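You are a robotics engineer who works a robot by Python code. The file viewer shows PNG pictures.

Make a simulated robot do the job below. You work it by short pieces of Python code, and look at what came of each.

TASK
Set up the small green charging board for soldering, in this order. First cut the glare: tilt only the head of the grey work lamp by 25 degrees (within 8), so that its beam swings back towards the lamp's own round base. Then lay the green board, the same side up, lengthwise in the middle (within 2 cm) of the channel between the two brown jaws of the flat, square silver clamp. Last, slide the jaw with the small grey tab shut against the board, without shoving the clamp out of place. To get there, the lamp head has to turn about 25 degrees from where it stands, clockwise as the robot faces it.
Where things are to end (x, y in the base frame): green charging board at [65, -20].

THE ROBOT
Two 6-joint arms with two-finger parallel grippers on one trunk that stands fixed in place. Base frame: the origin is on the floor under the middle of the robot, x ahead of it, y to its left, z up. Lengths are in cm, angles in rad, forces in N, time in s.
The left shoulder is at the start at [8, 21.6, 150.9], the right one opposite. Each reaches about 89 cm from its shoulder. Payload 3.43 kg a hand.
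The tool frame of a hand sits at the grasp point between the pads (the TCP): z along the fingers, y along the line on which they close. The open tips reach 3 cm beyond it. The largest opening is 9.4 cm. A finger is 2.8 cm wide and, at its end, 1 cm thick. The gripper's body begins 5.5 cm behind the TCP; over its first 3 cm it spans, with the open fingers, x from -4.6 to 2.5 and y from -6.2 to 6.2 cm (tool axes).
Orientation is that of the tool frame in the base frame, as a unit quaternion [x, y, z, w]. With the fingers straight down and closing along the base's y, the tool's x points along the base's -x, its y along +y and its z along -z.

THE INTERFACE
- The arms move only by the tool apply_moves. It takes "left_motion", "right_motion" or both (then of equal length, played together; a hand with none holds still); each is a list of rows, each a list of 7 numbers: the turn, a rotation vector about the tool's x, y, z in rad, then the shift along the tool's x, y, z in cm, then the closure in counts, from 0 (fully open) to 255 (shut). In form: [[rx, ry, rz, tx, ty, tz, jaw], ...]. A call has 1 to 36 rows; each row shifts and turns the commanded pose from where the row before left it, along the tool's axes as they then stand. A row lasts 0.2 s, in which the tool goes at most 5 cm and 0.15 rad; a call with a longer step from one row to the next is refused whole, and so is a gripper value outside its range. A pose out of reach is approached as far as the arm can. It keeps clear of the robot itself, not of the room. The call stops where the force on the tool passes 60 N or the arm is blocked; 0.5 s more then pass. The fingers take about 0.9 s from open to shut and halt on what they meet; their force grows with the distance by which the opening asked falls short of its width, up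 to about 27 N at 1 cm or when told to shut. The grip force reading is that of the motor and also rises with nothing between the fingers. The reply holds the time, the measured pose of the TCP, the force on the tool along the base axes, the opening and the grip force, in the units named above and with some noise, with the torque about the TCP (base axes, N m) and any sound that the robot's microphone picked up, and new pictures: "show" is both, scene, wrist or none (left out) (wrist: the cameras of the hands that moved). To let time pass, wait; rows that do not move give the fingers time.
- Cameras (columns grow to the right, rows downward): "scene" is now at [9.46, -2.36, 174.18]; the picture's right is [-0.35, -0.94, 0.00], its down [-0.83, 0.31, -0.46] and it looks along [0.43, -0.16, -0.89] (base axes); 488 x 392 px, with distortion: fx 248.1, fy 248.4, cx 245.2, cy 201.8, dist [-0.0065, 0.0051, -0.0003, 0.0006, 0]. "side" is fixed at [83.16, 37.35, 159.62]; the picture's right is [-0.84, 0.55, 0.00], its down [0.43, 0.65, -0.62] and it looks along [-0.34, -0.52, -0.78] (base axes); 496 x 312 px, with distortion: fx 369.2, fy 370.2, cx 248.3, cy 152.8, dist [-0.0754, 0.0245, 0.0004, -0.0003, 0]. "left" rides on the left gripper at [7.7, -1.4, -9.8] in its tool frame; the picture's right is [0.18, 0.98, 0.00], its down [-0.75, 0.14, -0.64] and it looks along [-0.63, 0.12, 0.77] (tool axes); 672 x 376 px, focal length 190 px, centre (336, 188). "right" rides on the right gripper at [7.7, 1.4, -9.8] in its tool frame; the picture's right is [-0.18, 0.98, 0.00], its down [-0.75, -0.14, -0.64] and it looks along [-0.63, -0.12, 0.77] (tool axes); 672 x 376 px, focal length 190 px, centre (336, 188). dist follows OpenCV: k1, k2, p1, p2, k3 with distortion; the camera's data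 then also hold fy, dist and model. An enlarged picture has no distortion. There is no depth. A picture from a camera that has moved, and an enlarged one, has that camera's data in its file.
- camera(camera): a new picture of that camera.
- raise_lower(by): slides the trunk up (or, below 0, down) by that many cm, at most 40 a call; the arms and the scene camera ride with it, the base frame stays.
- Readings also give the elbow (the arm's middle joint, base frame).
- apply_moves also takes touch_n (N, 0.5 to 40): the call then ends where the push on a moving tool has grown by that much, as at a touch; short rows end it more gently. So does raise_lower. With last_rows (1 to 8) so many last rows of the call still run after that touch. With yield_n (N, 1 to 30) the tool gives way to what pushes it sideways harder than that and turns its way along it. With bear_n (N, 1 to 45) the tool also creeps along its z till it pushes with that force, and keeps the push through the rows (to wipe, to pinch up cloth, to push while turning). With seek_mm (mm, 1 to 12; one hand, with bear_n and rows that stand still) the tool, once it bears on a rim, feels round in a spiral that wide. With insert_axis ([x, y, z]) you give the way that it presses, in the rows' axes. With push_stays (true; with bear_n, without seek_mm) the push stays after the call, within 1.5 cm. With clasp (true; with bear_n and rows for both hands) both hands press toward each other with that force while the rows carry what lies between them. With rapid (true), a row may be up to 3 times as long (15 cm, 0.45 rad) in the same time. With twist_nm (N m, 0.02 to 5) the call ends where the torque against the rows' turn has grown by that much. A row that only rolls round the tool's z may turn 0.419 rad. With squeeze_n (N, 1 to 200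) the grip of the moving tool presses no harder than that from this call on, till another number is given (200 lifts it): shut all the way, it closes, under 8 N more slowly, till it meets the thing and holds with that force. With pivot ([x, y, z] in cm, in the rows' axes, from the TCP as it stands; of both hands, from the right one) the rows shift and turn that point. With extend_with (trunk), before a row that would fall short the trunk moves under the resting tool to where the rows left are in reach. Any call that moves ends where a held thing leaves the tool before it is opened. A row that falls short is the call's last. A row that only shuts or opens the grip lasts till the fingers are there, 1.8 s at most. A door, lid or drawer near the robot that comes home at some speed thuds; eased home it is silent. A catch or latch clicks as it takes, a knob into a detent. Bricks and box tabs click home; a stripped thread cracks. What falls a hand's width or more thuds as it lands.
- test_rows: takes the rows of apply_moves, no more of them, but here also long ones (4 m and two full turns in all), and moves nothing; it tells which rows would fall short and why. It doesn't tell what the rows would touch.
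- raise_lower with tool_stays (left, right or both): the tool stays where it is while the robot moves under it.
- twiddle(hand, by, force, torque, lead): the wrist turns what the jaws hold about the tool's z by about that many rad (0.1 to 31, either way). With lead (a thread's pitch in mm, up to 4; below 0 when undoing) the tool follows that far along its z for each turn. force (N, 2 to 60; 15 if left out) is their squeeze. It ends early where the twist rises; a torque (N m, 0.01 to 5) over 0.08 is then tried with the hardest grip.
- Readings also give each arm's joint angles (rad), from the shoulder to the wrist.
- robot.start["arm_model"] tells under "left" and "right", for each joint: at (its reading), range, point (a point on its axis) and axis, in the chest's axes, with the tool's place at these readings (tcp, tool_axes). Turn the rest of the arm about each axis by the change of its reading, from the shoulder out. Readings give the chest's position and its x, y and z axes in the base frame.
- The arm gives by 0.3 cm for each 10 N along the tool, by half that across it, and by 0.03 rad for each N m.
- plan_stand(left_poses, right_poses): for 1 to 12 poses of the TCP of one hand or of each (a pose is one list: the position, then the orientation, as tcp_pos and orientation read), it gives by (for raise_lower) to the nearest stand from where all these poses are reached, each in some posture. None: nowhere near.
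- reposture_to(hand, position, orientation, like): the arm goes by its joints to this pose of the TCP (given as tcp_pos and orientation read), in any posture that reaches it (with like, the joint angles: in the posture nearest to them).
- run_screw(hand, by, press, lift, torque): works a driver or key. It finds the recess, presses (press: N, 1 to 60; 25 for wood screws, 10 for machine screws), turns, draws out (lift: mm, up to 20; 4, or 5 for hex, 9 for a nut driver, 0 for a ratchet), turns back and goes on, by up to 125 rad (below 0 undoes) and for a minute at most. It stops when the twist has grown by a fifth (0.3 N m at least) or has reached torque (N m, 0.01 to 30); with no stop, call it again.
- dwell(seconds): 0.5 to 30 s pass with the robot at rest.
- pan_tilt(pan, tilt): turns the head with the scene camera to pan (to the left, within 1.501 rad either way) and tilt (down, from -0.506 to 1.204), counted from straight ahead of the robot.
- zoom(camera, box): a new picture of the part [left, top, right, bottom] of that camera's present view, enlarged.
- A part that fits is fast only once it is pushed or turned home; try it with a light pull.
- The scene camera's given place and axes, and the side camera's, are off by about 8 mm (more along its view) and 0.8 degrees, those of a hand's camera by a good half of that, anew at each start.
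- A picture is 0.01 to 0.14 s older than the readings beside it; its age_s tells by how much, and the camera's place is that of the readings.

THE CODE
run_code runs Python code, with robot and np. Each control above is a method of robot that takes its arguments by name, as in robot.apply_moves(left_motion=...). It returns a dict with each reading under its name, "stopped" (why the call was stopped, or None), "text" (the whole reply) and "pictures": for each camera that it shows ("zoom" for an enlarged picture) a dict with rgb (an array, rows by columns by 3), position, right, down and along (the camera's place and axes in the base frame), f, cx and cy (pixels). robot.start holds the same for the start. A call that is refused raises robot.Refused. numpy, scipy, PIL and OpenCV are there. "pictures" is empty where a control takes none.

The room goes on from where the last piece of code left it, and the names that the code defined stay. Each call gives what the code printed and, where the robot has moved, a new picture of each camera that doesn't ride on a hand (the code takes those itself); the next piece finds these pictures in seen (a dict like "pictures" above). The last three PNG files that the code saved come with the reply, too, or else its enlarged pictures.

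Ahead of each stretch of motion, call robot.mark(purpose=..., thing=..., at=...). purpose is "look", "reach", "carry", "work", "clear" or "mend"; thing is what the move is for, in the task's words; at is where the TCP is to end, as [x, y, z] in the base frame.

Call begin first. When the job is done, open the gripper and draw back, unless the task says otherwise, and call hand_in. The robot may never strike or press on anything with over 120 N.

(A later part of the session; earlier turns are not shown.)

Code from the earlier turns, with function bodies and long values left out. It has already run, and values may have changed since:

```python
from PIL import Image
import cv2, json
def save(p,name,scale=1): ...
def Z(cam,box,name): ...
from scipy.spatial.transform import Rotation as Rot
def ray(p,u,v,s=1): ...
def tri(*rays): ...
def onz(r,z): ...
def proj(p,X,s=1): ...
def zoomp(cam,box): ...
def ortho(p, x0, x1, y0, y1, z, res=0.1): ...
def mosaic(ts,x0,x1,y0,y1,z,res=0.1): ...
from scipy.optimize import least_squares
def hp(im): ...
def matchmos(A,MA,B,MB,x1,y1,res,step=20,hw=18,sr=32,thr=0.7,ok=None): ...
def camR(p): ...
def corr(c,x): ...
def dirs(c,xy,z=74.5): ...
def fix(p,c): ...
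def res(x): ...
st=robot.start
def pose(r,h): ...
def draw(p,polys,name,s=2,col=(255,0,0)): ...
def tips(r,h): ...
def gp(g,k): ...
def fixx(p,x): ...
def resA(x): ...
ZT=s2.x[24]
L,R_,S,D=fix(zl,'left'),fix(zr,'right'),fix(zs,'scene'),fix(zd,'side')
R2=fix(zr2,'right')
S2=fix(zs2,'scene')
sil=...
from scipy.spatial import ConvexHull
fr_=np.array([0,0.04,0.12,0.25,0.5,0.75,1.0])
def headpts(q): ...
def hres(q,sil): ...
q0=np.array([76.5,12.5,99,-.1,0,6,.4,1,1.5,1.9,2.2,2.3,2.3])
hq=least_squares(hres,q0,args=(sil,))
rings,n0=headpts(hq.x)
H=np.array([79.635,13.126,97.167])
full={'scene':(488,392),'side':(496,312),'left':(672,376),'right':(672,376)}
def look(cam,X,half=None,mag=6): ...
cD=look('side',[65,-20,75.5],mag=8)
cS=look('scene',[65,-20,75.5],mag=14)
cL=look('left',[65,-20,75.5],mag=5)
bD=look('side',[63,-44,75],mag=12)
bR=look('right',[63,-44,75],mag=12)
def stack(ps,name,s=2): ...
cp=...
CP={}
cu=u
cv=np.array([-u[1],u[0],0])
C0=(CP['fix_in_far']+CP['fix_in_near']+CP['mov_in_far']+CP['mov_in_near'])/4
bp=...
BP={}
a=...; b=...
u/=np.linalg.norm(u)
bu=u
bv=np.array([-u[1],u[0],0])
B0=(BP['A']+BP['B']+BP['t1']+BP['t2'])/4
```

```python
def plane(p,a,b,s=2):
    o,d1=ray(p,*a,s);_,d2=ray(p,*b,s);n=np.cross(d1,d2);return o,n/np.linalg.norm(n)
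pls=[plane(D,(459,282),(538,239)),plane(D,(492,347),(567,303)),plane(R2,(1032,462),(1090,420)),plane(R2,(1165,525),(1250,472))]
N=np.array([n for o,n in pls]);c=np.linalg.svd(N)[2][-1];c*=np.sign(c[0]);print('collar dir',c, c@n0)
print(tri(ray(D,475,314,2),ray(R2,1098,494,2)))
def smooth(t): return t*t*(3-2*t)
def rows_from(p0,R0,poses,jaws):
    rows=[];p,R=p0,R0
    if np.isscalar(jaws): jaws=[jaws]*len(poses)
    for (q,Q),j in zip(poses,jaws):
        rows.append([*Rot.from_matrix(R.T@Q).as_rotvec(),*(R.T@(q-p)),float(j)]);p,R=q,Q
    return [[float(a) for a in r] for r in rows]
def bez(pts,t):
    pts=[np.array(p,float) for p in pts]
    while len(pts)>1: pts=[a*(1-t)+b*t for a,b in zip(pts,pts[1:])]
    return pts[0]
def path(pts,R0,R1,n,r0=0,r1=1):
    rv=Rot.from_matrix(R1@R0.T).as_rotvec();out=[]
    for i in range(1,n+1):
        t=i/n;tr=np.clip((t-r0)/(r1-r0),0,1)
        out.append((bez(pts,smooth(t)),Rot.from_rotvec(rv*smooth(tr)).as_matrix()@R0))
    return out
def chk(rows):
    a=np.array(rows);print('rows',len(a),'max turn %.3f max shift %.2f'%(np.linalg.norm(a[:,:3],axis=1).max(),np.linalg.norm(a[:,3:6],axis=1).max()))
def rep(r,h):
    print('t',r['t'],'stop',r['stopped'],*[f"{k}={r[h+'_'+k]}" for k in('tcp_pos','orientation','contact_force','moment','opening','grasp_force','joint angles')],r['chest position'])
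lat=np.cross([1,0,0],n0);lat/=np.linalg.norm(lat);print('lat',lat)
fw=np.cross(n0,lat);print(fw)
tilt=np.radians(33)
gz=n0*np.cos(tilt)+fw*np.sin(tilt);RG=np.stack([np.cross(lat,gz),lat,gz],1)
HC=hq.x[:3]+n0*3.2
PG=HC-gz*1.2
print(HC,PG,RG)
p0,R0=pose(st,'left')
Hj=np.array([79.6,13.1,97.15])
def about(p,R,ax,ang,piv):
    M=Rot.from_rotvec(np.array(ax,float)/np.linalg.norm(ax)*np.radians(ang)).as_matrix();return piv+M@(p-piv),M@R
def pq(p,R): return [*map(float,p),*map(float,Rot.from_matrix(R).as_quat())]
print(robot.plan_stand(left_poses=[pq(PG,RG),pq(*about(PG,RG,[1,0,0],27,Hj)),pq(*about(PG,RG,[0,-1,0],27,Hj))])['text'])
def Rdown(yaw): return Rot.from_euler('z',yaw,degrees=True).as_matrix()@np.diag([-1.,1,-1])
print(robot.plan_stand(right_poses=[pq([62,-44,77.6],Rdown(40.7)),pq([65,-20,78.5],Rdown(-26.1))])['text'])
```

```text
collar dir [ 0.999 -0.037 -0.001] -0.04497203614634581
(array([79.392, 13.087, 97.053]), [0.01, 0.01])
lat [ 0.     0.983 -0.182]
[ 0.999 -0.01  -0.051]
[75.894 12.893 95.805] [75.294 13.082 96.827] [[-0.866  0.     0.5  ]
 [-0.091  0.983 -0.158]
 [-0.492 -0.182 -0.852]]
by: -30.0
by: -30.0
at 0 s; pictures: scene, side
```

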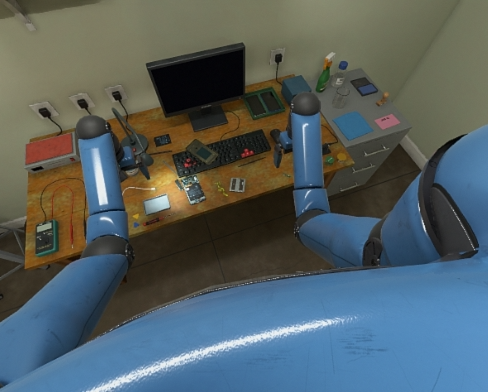

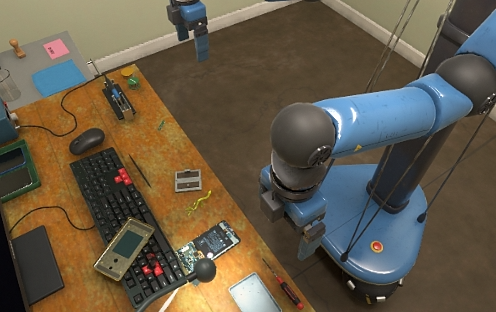

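```python
AM=st['arm_model']
def fk(h,q):
    m=AM[h];R=np.eye(3);t=np.zeros(3);pts=[]
    for i in range(7):
        a=np.array(m['axis'][i]);p=np.array(m['point'][i]);pts.append(R@p+t)
        if not a.any():continue
        M=Rot.from_rotvec(a*(q[i]-m['at'][i])).as_matrix()
        t=t+R@(p-M@p);R=R@M
    return R@np.array(m['tcp'])+t,R@np.array(m['tool_axes']).T,pts
def ik(h,p,R,cz,q0=None):
    m=AM[h];idx=[0,1,3,4,5,6];q=np.array(m['at'] if q0 is None else q0,float);rg=np.array(m['range'])[idx]
    def f(x):
        q[idx]=x;a,A,_=fk(h,q);return np.r_[a+[0,0,cz]-p,20*Rot.from_matrix(A@R.T).as_rotvec()]
    s=least_squares(f,np.clip(q[idx],rg[:,0]+1e-3,rg[:,1]-1e-3),bounds=(rg[:,0],rg[:,1]));q[idx]=s.x
    return q,round(float(np.linalg.norm(s.fun)),2),fk(h,q)[2][3]+[0,0,cz]
for dz in(10,14,22,30):
    print(dz)
    for P in((PG,RG),about(PG,RG,[1,0,0],27,Hj),about(PG,RG,[0,-1,0],27,Hj)): print(' L',*ik('left',*P,150.86-dz))
    for P in(([62,-44,77.6],Rdown(40.7)),([65,-20,78.5],Rdown(-26.1)),([63,-30,85],Rdown(0))): print(' R',*ik('right',np.array(P[0]),P[1],150.86-dz))
```

```text
10
 L [-0.092  0.668  0.     1.005  0.123 -1.135  0.12 ] 0.0 [ 33.204  19.237 114.719]
 L [-0.23   0.722  0.     0.894 -0.395 -1.167  0.226] 0.0 [ 33.989  15.46  116.136]
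 L [-0.103  0.462  0.     1.09   0.137 -0.548  0.031] 0.0 [ 27.331  19.562 110.093]
 R [ 0.394  0.82   0.     0.218  0.    -0.942 -1.104] 3.21 [ 34.768 -32.691 118.87 ]
 R [-0.027  0.825  0.     0.218  0.    -0.986  0.483] 1.86 [ 37.093 -20.765 119.025]
 R [ 0.152  0.653  0.     0.753  0.    -1.406 -0.152] 0.0 [ 32.641 -25.346 114.356]
14
 L [-0.092  0.674  0.     1.118  0.117 -1.254  0.135] 0.0 [ 33.381  19.221 110.892]
 L [-0.23   0.721  0.     1.021 -0.378 -1.284  0.175] 0.0 [ 33.959  15.468 112.102]
 L [-0.103  0.453  0.     1.231  0.114 -0.678  0.059] 0.0 [ 27.044  19.592 105.912]
 R [ 0.394  0.876  0.     0.218  0.    -1.05  -1.104] 1.38 [ 35.866 -33.146 116.533]
 R [-0.027  0.882  0.     0.218  0.    -1.098  0.483] 0.07 [ 38.291 -20.733 116.722]
 R [ 0.152  0.616  0.     0.947  0.    -1.563 -0.152] 0.0 [ 31.645 -25.193 109.443]
22
 L [-0.092  0.73   0.     1.272  0.112 -1.462  0.16 ] 0.0 [ 34.777  19.092 104.348]
 L [-0.23   0.767  0.     1.19  -0.363 -1.484  0.096] 0.0 [ 35.037  15.215 105.352]
 L [-0.103  0.481  0.     1.438  0.09  -0.912  0.093] 0.0 [27.895 19.504 98.459]
 R [ 0.394  0.742  0.     0.737  0.    -1.479 -1.104] 0.0 [ 33.112 -32.002 104.686]
 R [-0.027  0.666  0.     0.905  0.    -1.571  0.483] 0.0 [ 33.258 -20.871 102.678]
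 R [ 0.152  0.616  0.     1.197  0.    -1.814 -0.152] 0.0 [ 31.658 -25.195 101.454]
30
 L [-0.092  0.827  0.     1.354  0.111 -1.64   0.18 ] 0.0 [37.028 18.885 99.086]
 L [-0.23   0.858  0.     1.279 -0.363 -1.652  0.033] 0.0 [37.005 14.753 99.975]
 L [-0.103  0.556  0.     1.574  0.079 -1.124  0.114] 0.0 [30.131 19.272 92.066]
 R [ 0.394  0.717  0.     1.035  0.    -1.752 -1.104] 0.0 [ 32.542 -31.766  96.009]
 R [-0.027  0.669  0.     1.151  0.    -1.82   0.483] 0.0 [ 33.33  -20.87   94.748]
 R [ 0.152  0.671  0.     1.348  0.    -2.007 -0.152] 0.41 [ 33.118 -25.419  94.819]
at 0 s; pictures: none, as the robot has not moved
```

```python
def J(w): return float(np.clip(255*(1-w/9.4),0,255))
robot.mark(purpose='reach',thing='head of the grey work lamp',at=[float(a) for a in PG])
r=robot.raise_lower(by=-10);rep(r,'left');rep(r,'right')
p0,R0=pose(r,'left')
ps=path([p0,[66,14,97.6],PG-np.array([5,-0.2,-1.5]),PG],R0,RG,12,0,0.85)
rows=rows_from(p0,R0,ps,[J(9.4-2.4*smooth((i+1)/12)) for i in range(12)]);chk(rows)
t=robot.test_rows(left_motion=rows);print(t['text'])
```

```text
t 1.8 stop None tcp_pos=[62.17, 17.26, 97.32] orientation=[0.0, 1.0, -0.001, -0.001] contact_force=[-0.3, -0.1, -0.3] moment=[0.02, 0.0, -0.02] opening=9.4 grasp_force=0.2 joint angles=[-0.079, 0.572, 0.0, 1.281, 0.0, -1.854, 0.079] [0.1, -0.06, 140.95]
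t 1.8 stop None tcp_pos=[51.79, -35.3, 97.35] orientation=[0.0, 1.0, 0.0, 0.0] contact_force=[0.3, 0.1, -0.5] moment=[0.0, -0.02, 0.02] opening=9.4 grasp_force=0.0 joint angles=[0.304, 0.337, 0.0, 1.662, 0.0, -1.998, -0.304] [0.1, -0.06, 140.95]
rows 12 max turn 0.081 max shift 1.69
every row is in reach
at 2 s; pictures: scene, side
```

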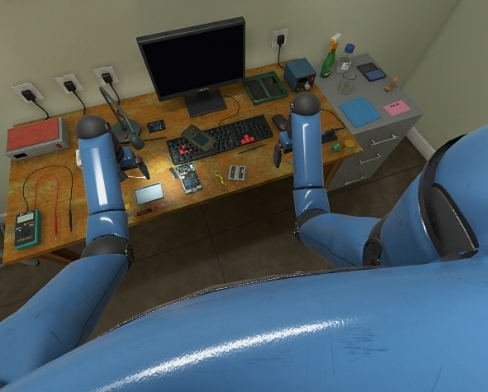

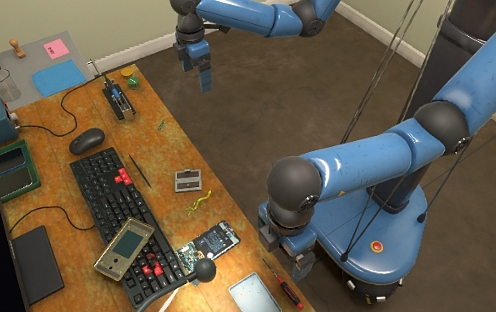

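```python
refS=look('scene',[95,18,88],mag=5);refD=look('side',[79,13,97],mag=5);refR=look('right',[104,21,80],mag=5)
ref_scene=seen['scene'];ref_side=seen['side'];ref_right=robot.camera(camera='right')['pictures']['right']
r=robot.apply_moves(left_motion=rows);rep(r,'left')
pl=fix(robot.camera(camera='left')['pictures']['left'],'left')
draw(pl,rings[3:]+[[Hj]],'z1.png')
a=look('scene',[95,18,88],mag=5);b=look('side',[79,13,97],mag=5)
stack([refS,a],'z2.png');stack([b,refR],'z3.png')
```

```text
t 4.4 stop None tcp_pos=[75.18, 13.19, 96.65] orientation=[-0.025, 0.962, -0.088, 0.259] contact_force=[-0.3, -0.7, -0.3] moment=[-0.01, 0.0, 0.03] opening=7.06 grasp_force=0.0 joint angles=[-0.089, 0.66, 0.0, 1.014, 0.126, -1.134, 0.119] [0.15, -0.08, 140.94]
at 4 s; pictures: scene, side, z1.png, z2.png, z3.png
```

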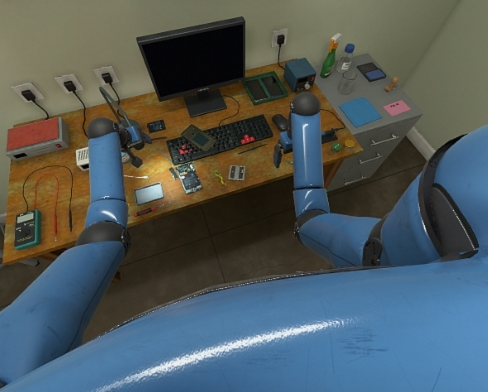

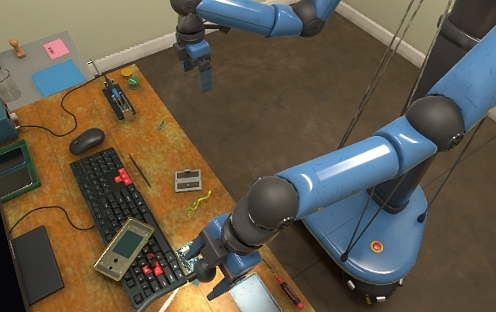

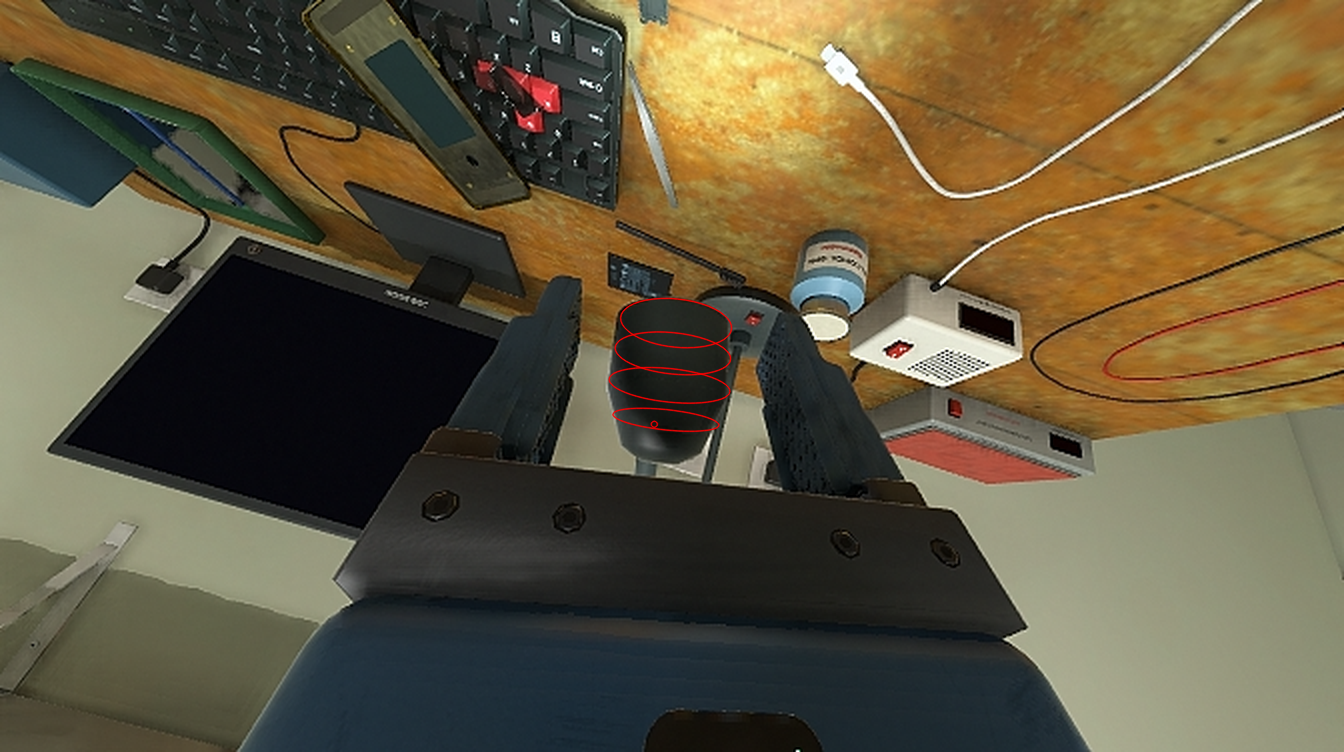

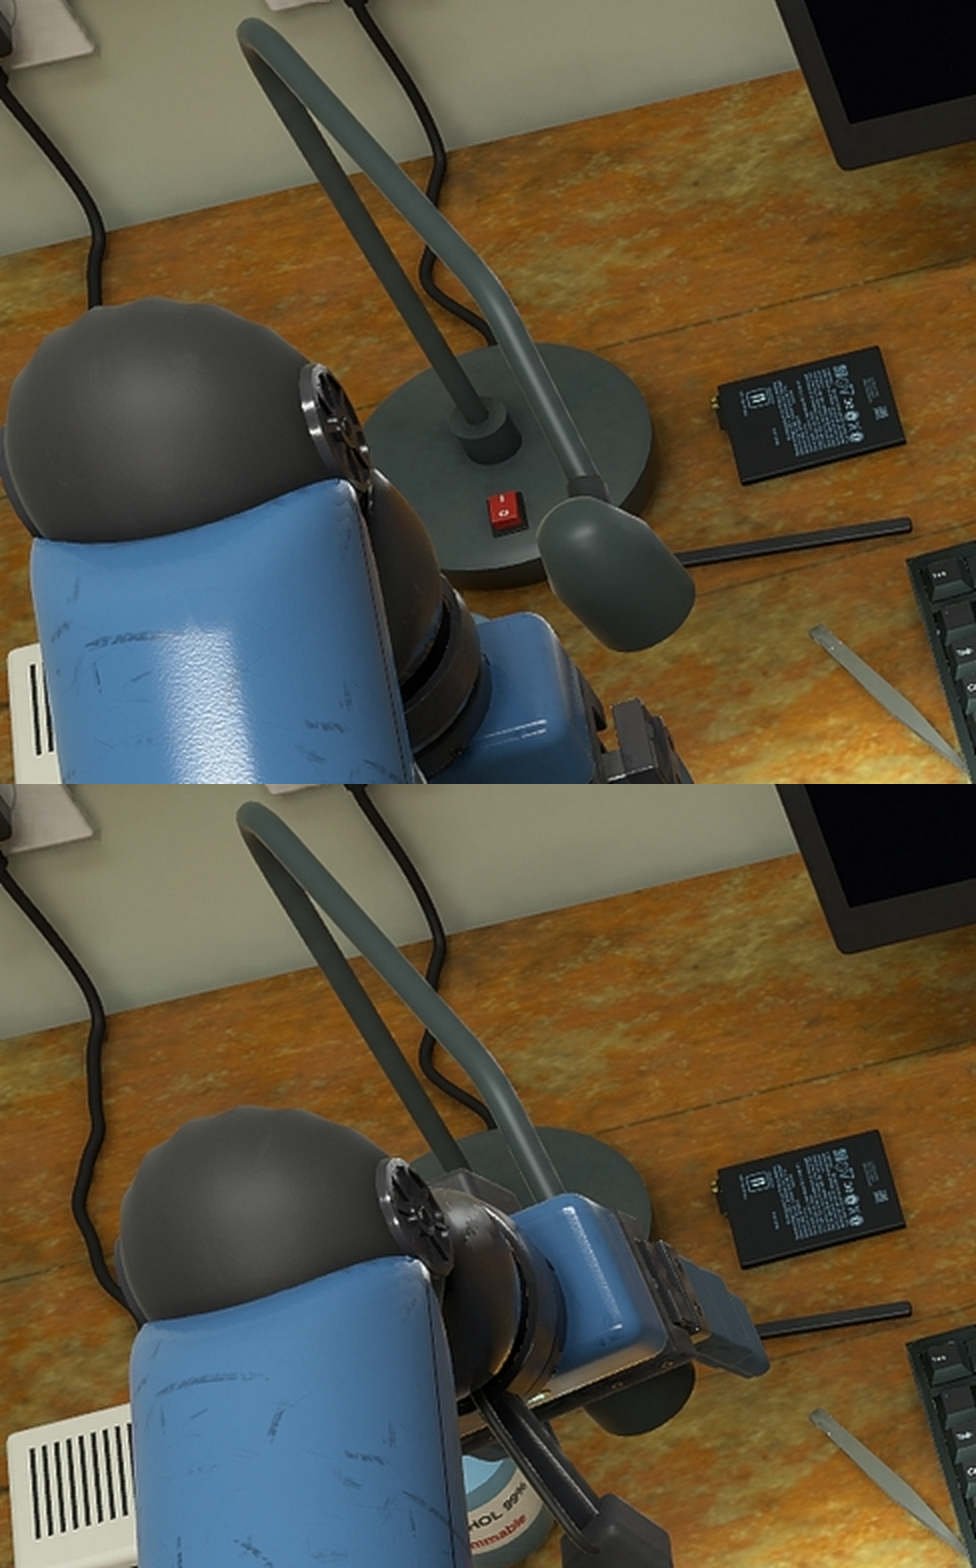

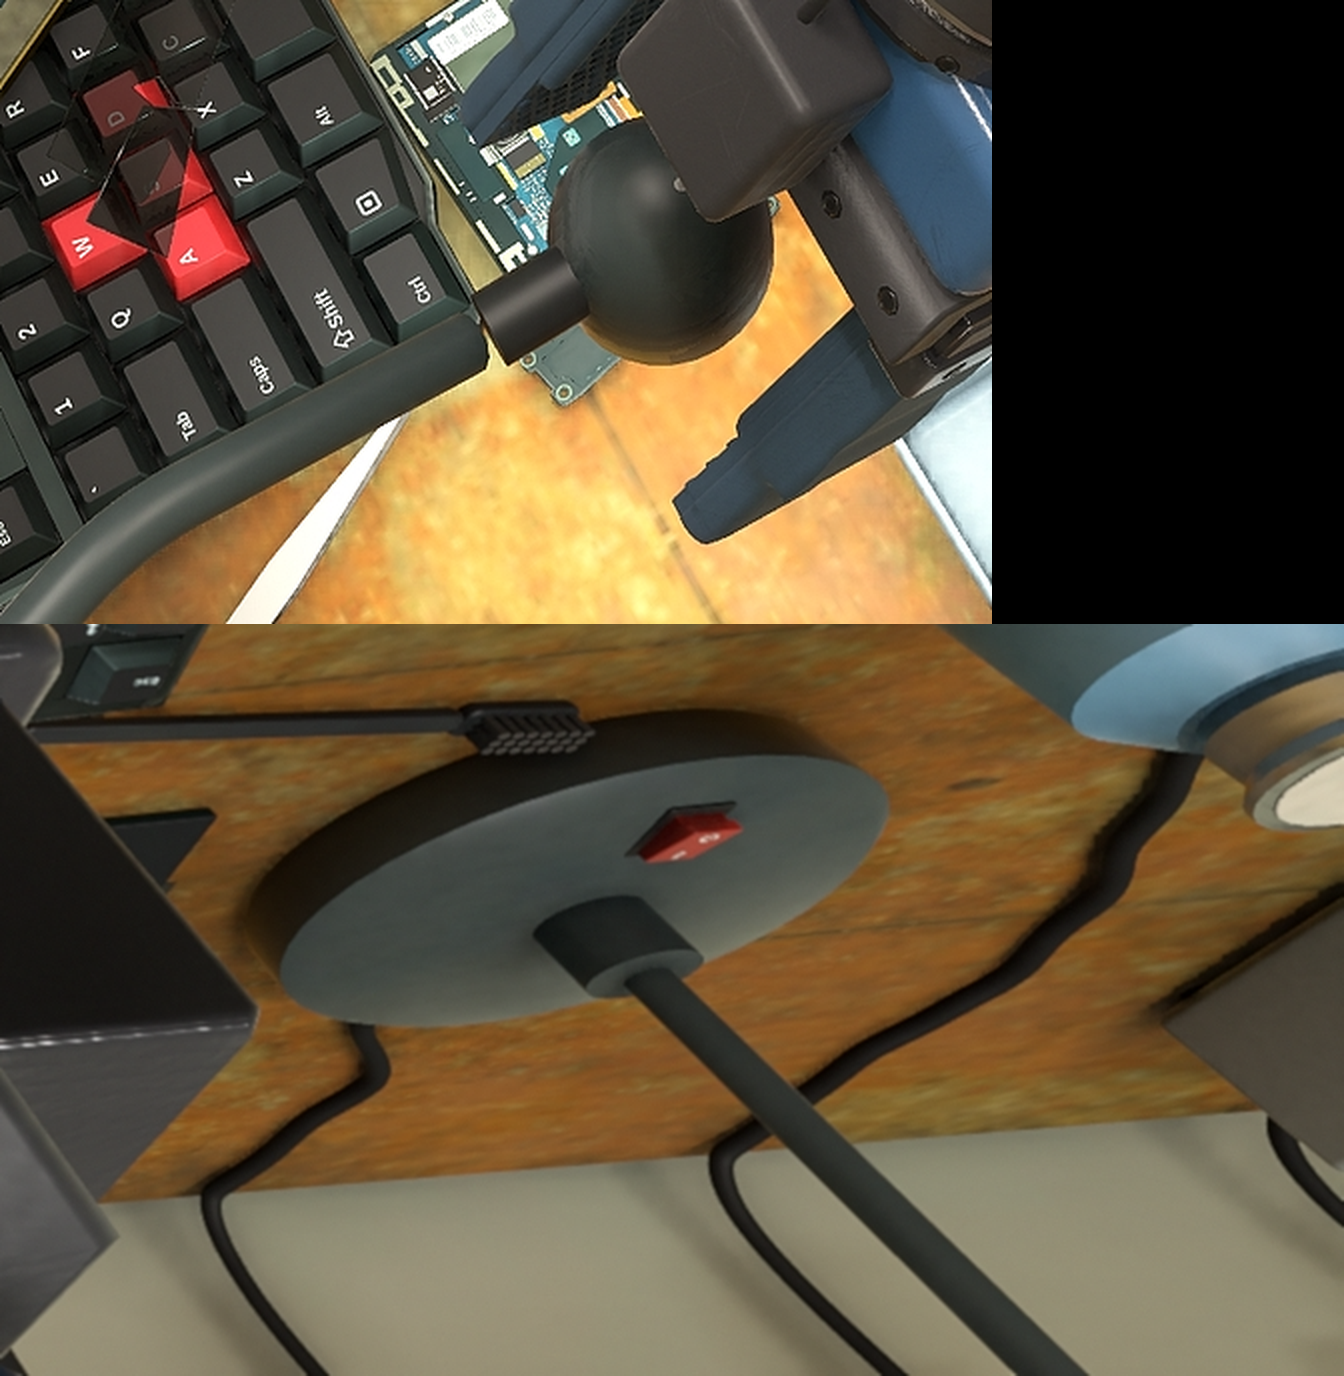

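```python
pe,Re=about(PG,RG,[0,-1,0],25,Hj)
robot.mark(purpose='work',thing='head of the grey work lamp',at=[float(a) for a in pe])
r=robot.apply_moves(left_motion=[[0,0,0,0,0,0,255]],squeeze_n=14);rep(r,'left')
rg0=r
gL=look('left',HC,mag=3);gD=look('side',[79,13,97],mag=5);gR=look('right',[104,21,80],mag=5)
Hj=np.array([79.5,13.1,97.1])
if abs(r['left_opening']-3.9)<0.5 and np.linalg.norm(r['left_contact_force'])<6:
    p0,R0=pose(r,'left')
    ps=[about(p0,R0,[0,-1,0],a,Hj) for a in(0.7,1.7,2.8,3.9,5)]
    r=robot.apply_moves(left_motion=rows_from(p0,R0,ps,255),twist_nm=0.5);rep(r,'left');print(r['text'][-300:])
aL=look('left',HC,mag=3);aD=look('side',[79,13,97],mag=5);aR=look('right',[104,21,80],mag=5)
stack([gL,aL],'z1.png');stack([gD,aD],'z2.png');stack([gR,aR],'z3.png')
```

```text
t 6.7 stop None tcp_pos=[75.22, 13.2, 96.68] orientation=[-0.025, 0.962, -0.088, 0.258] contact_force=[1.9, 0.1, 2.0] moment=[-0.01, -0.04, 0.0] opening=4.23 grasp_force=12.4 joint angles=[-0.089, 0.661, 0.0, 1.012, 0.124, -1.133, 0.12] [0.13, -0.05, 140.94]
t 8.0 stop None tcp_pos=[75.22, 13.09, 96.54] orientation=[-0.02, 0.95, -0.087, 0.3] contact_force=[0.0, -0.1, 3.1] moment=[0.0, -0.01, 0.05] opening=4.2 grasp_force=12.0 joint angles=[-0.096, 0.611, 0.0, 1.065, 0.112, -1.051, 0.113] [-0.05, -0.0, 140.88]
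-0.304]
right_elbow: [22.79, -26.34, 107.66]
left joints allow a turn about the tool's z of: [2.967, -2.793]
trunk travel left (down, up): [-74.0, 10.0]
chest position: [-0.05, -0.0, 140.88]
chest axes: [[1.0, 0.0, 0.0007], [0.0, 1.0, 0.0002], [-0.0007, -0.0002, 1.0]]
head pan, tilt: [-0.353, 1.093]
at 8 s; pictures: scene, side, z1.png, z2.png, z3.png
```

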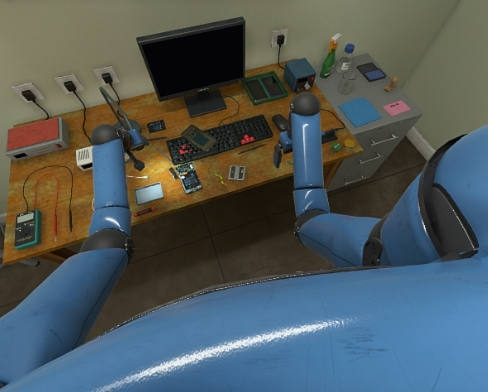

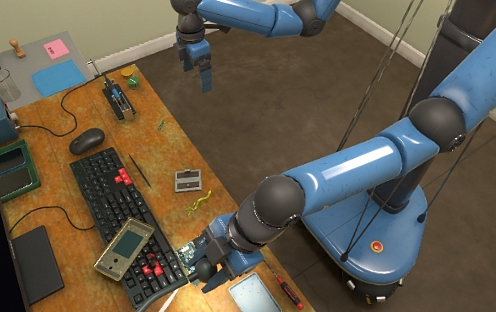

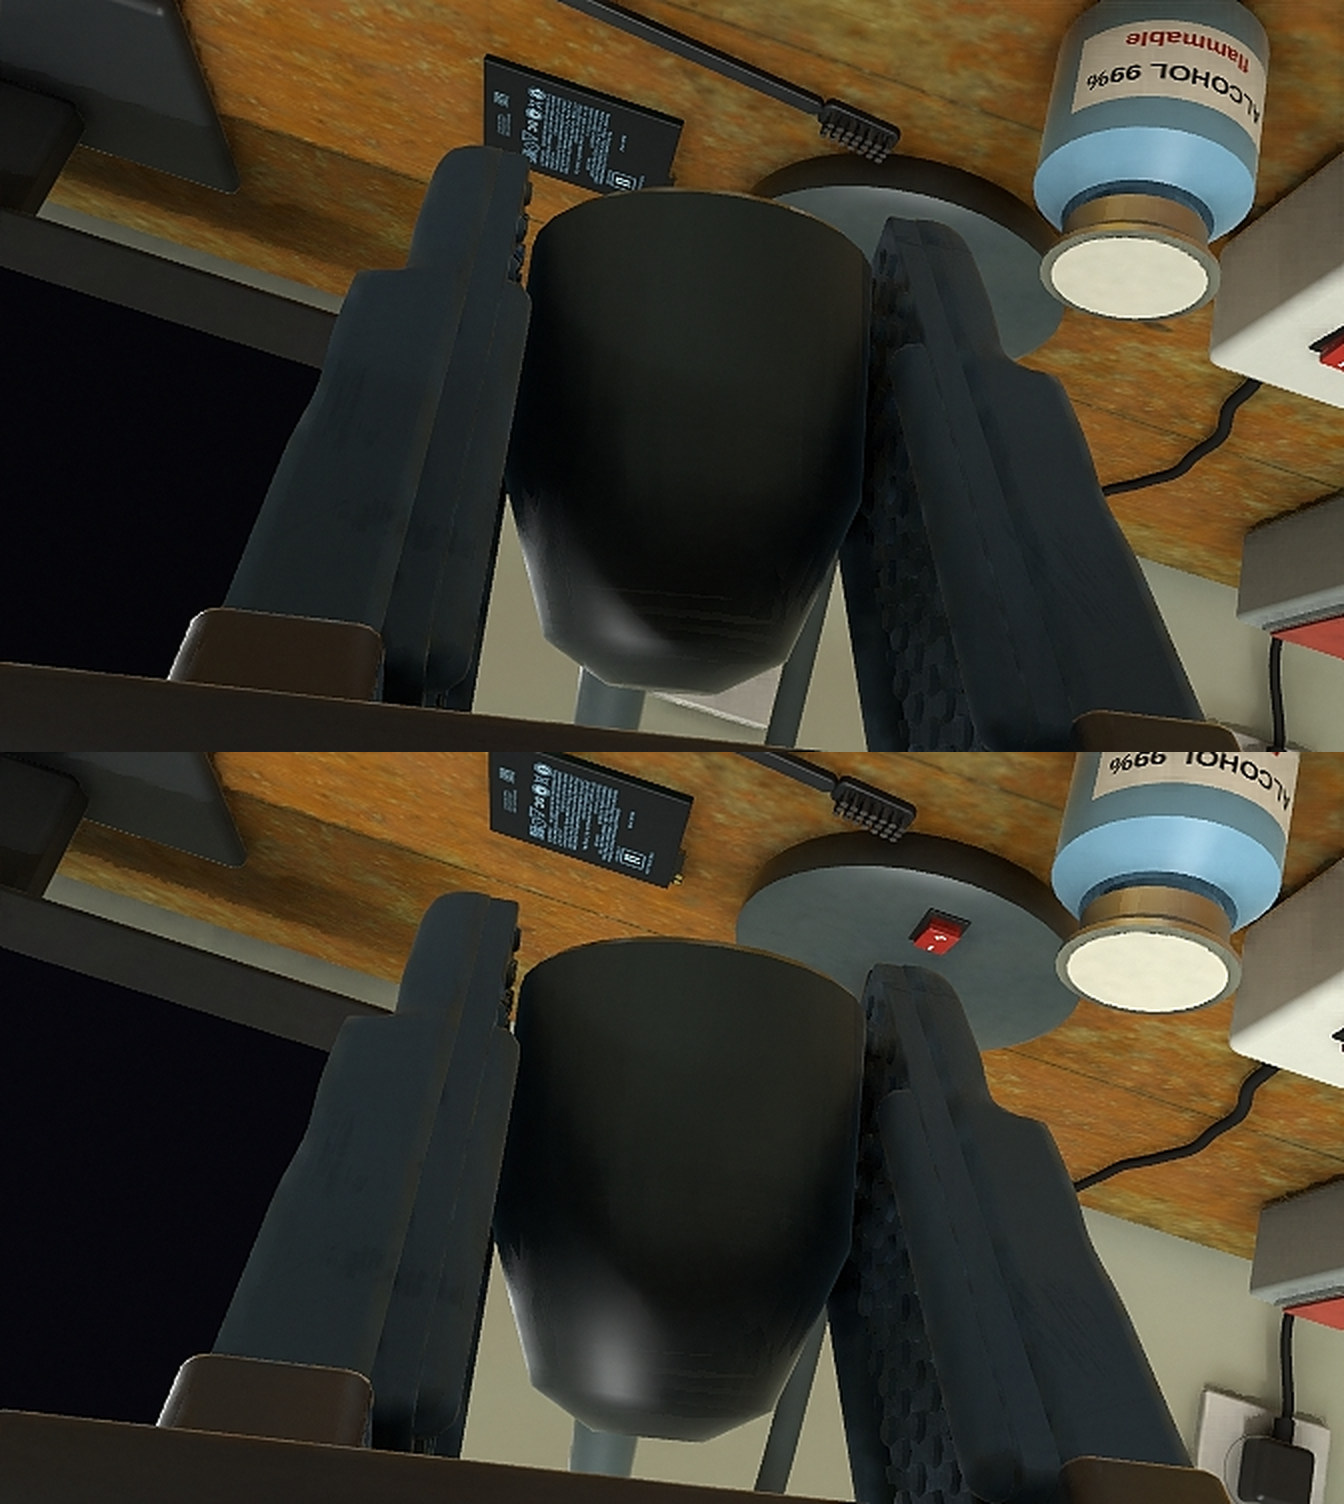

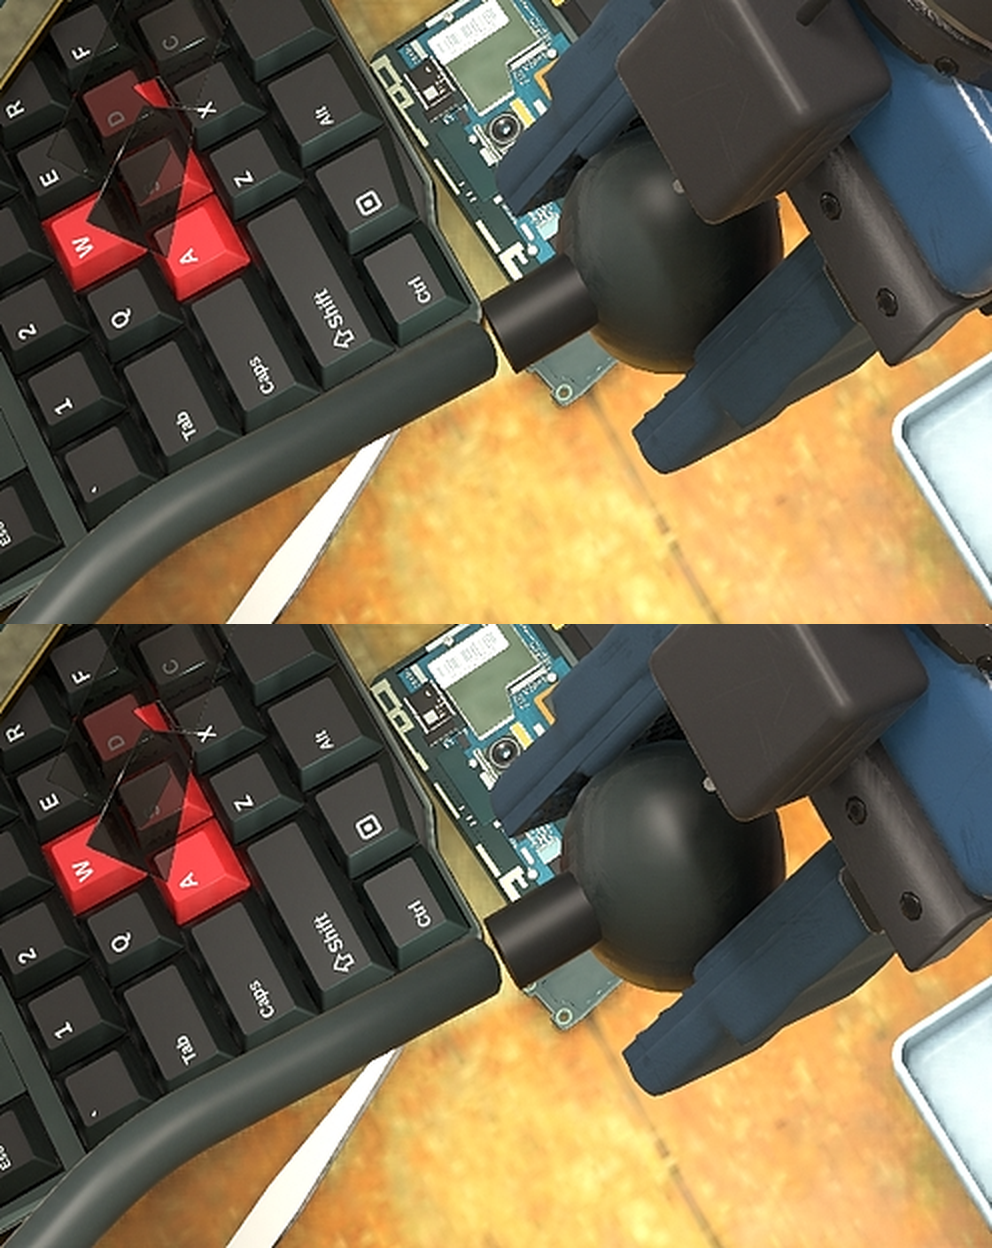

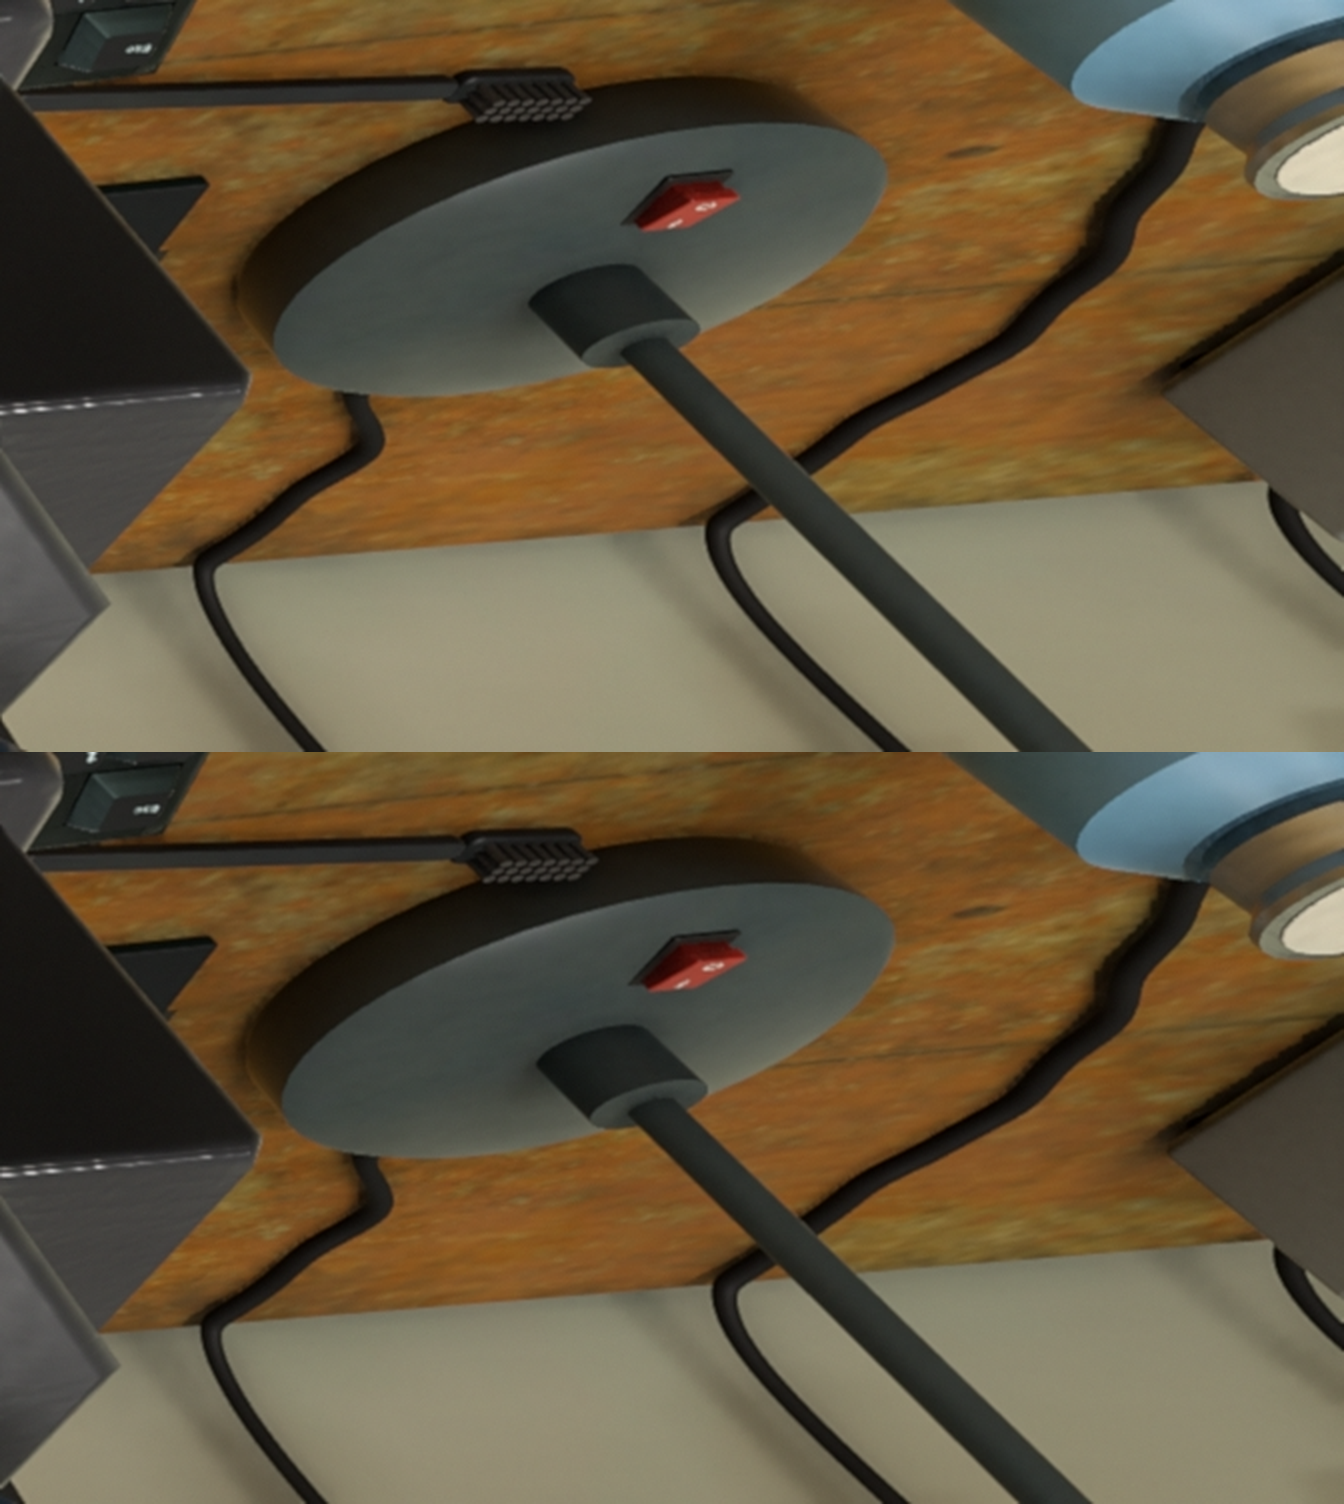

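```python
def regrid(p,ref,s=2):
    h,w=ref['rgb'].shape[:2]
    U,V=np.meshgrid((np.arange(w*s)+.5)/s-.5,(np.arange(h*s)+.5)/s-.5)
    mx=((U-ref['cx'])/ref['f']*p['f']+p['cx']).astype(np.float32);my=((V-ref['cy'])/ref['f']*p['f']+p['cy']).astype(np.float32)
    return cv2.remap(p['rgb'],mx,my,cv2.INTER_CUBIC)
def ana(a,b,s=2,g=0.6):
    A=cv2.cvtColor(regrid(a,a,s),cv2.COLOR_RGB2GRAY);B=cv2.cvtColor(regrid(b,a,s),cv2.COLOR_RGB2GRAY)
    return (255*(np.stack([A,B,B],-1)/255)**g).astype(np.uint8)
Image.fromarray(ana(gL,aL)).save('z1.png')
stack([ana(refD,gD,4)[150:950,500:1800],ana(gD,aD,4)[150:950,500:1800]],'z2.png')
aS=look('scene',[95,18,88],mag=5)
stack([ana(refR,aR),ana(refS,aS)],'z3.png')
```

```text
at 8 s; pictures: z1.png, z2.png, z3.png
```

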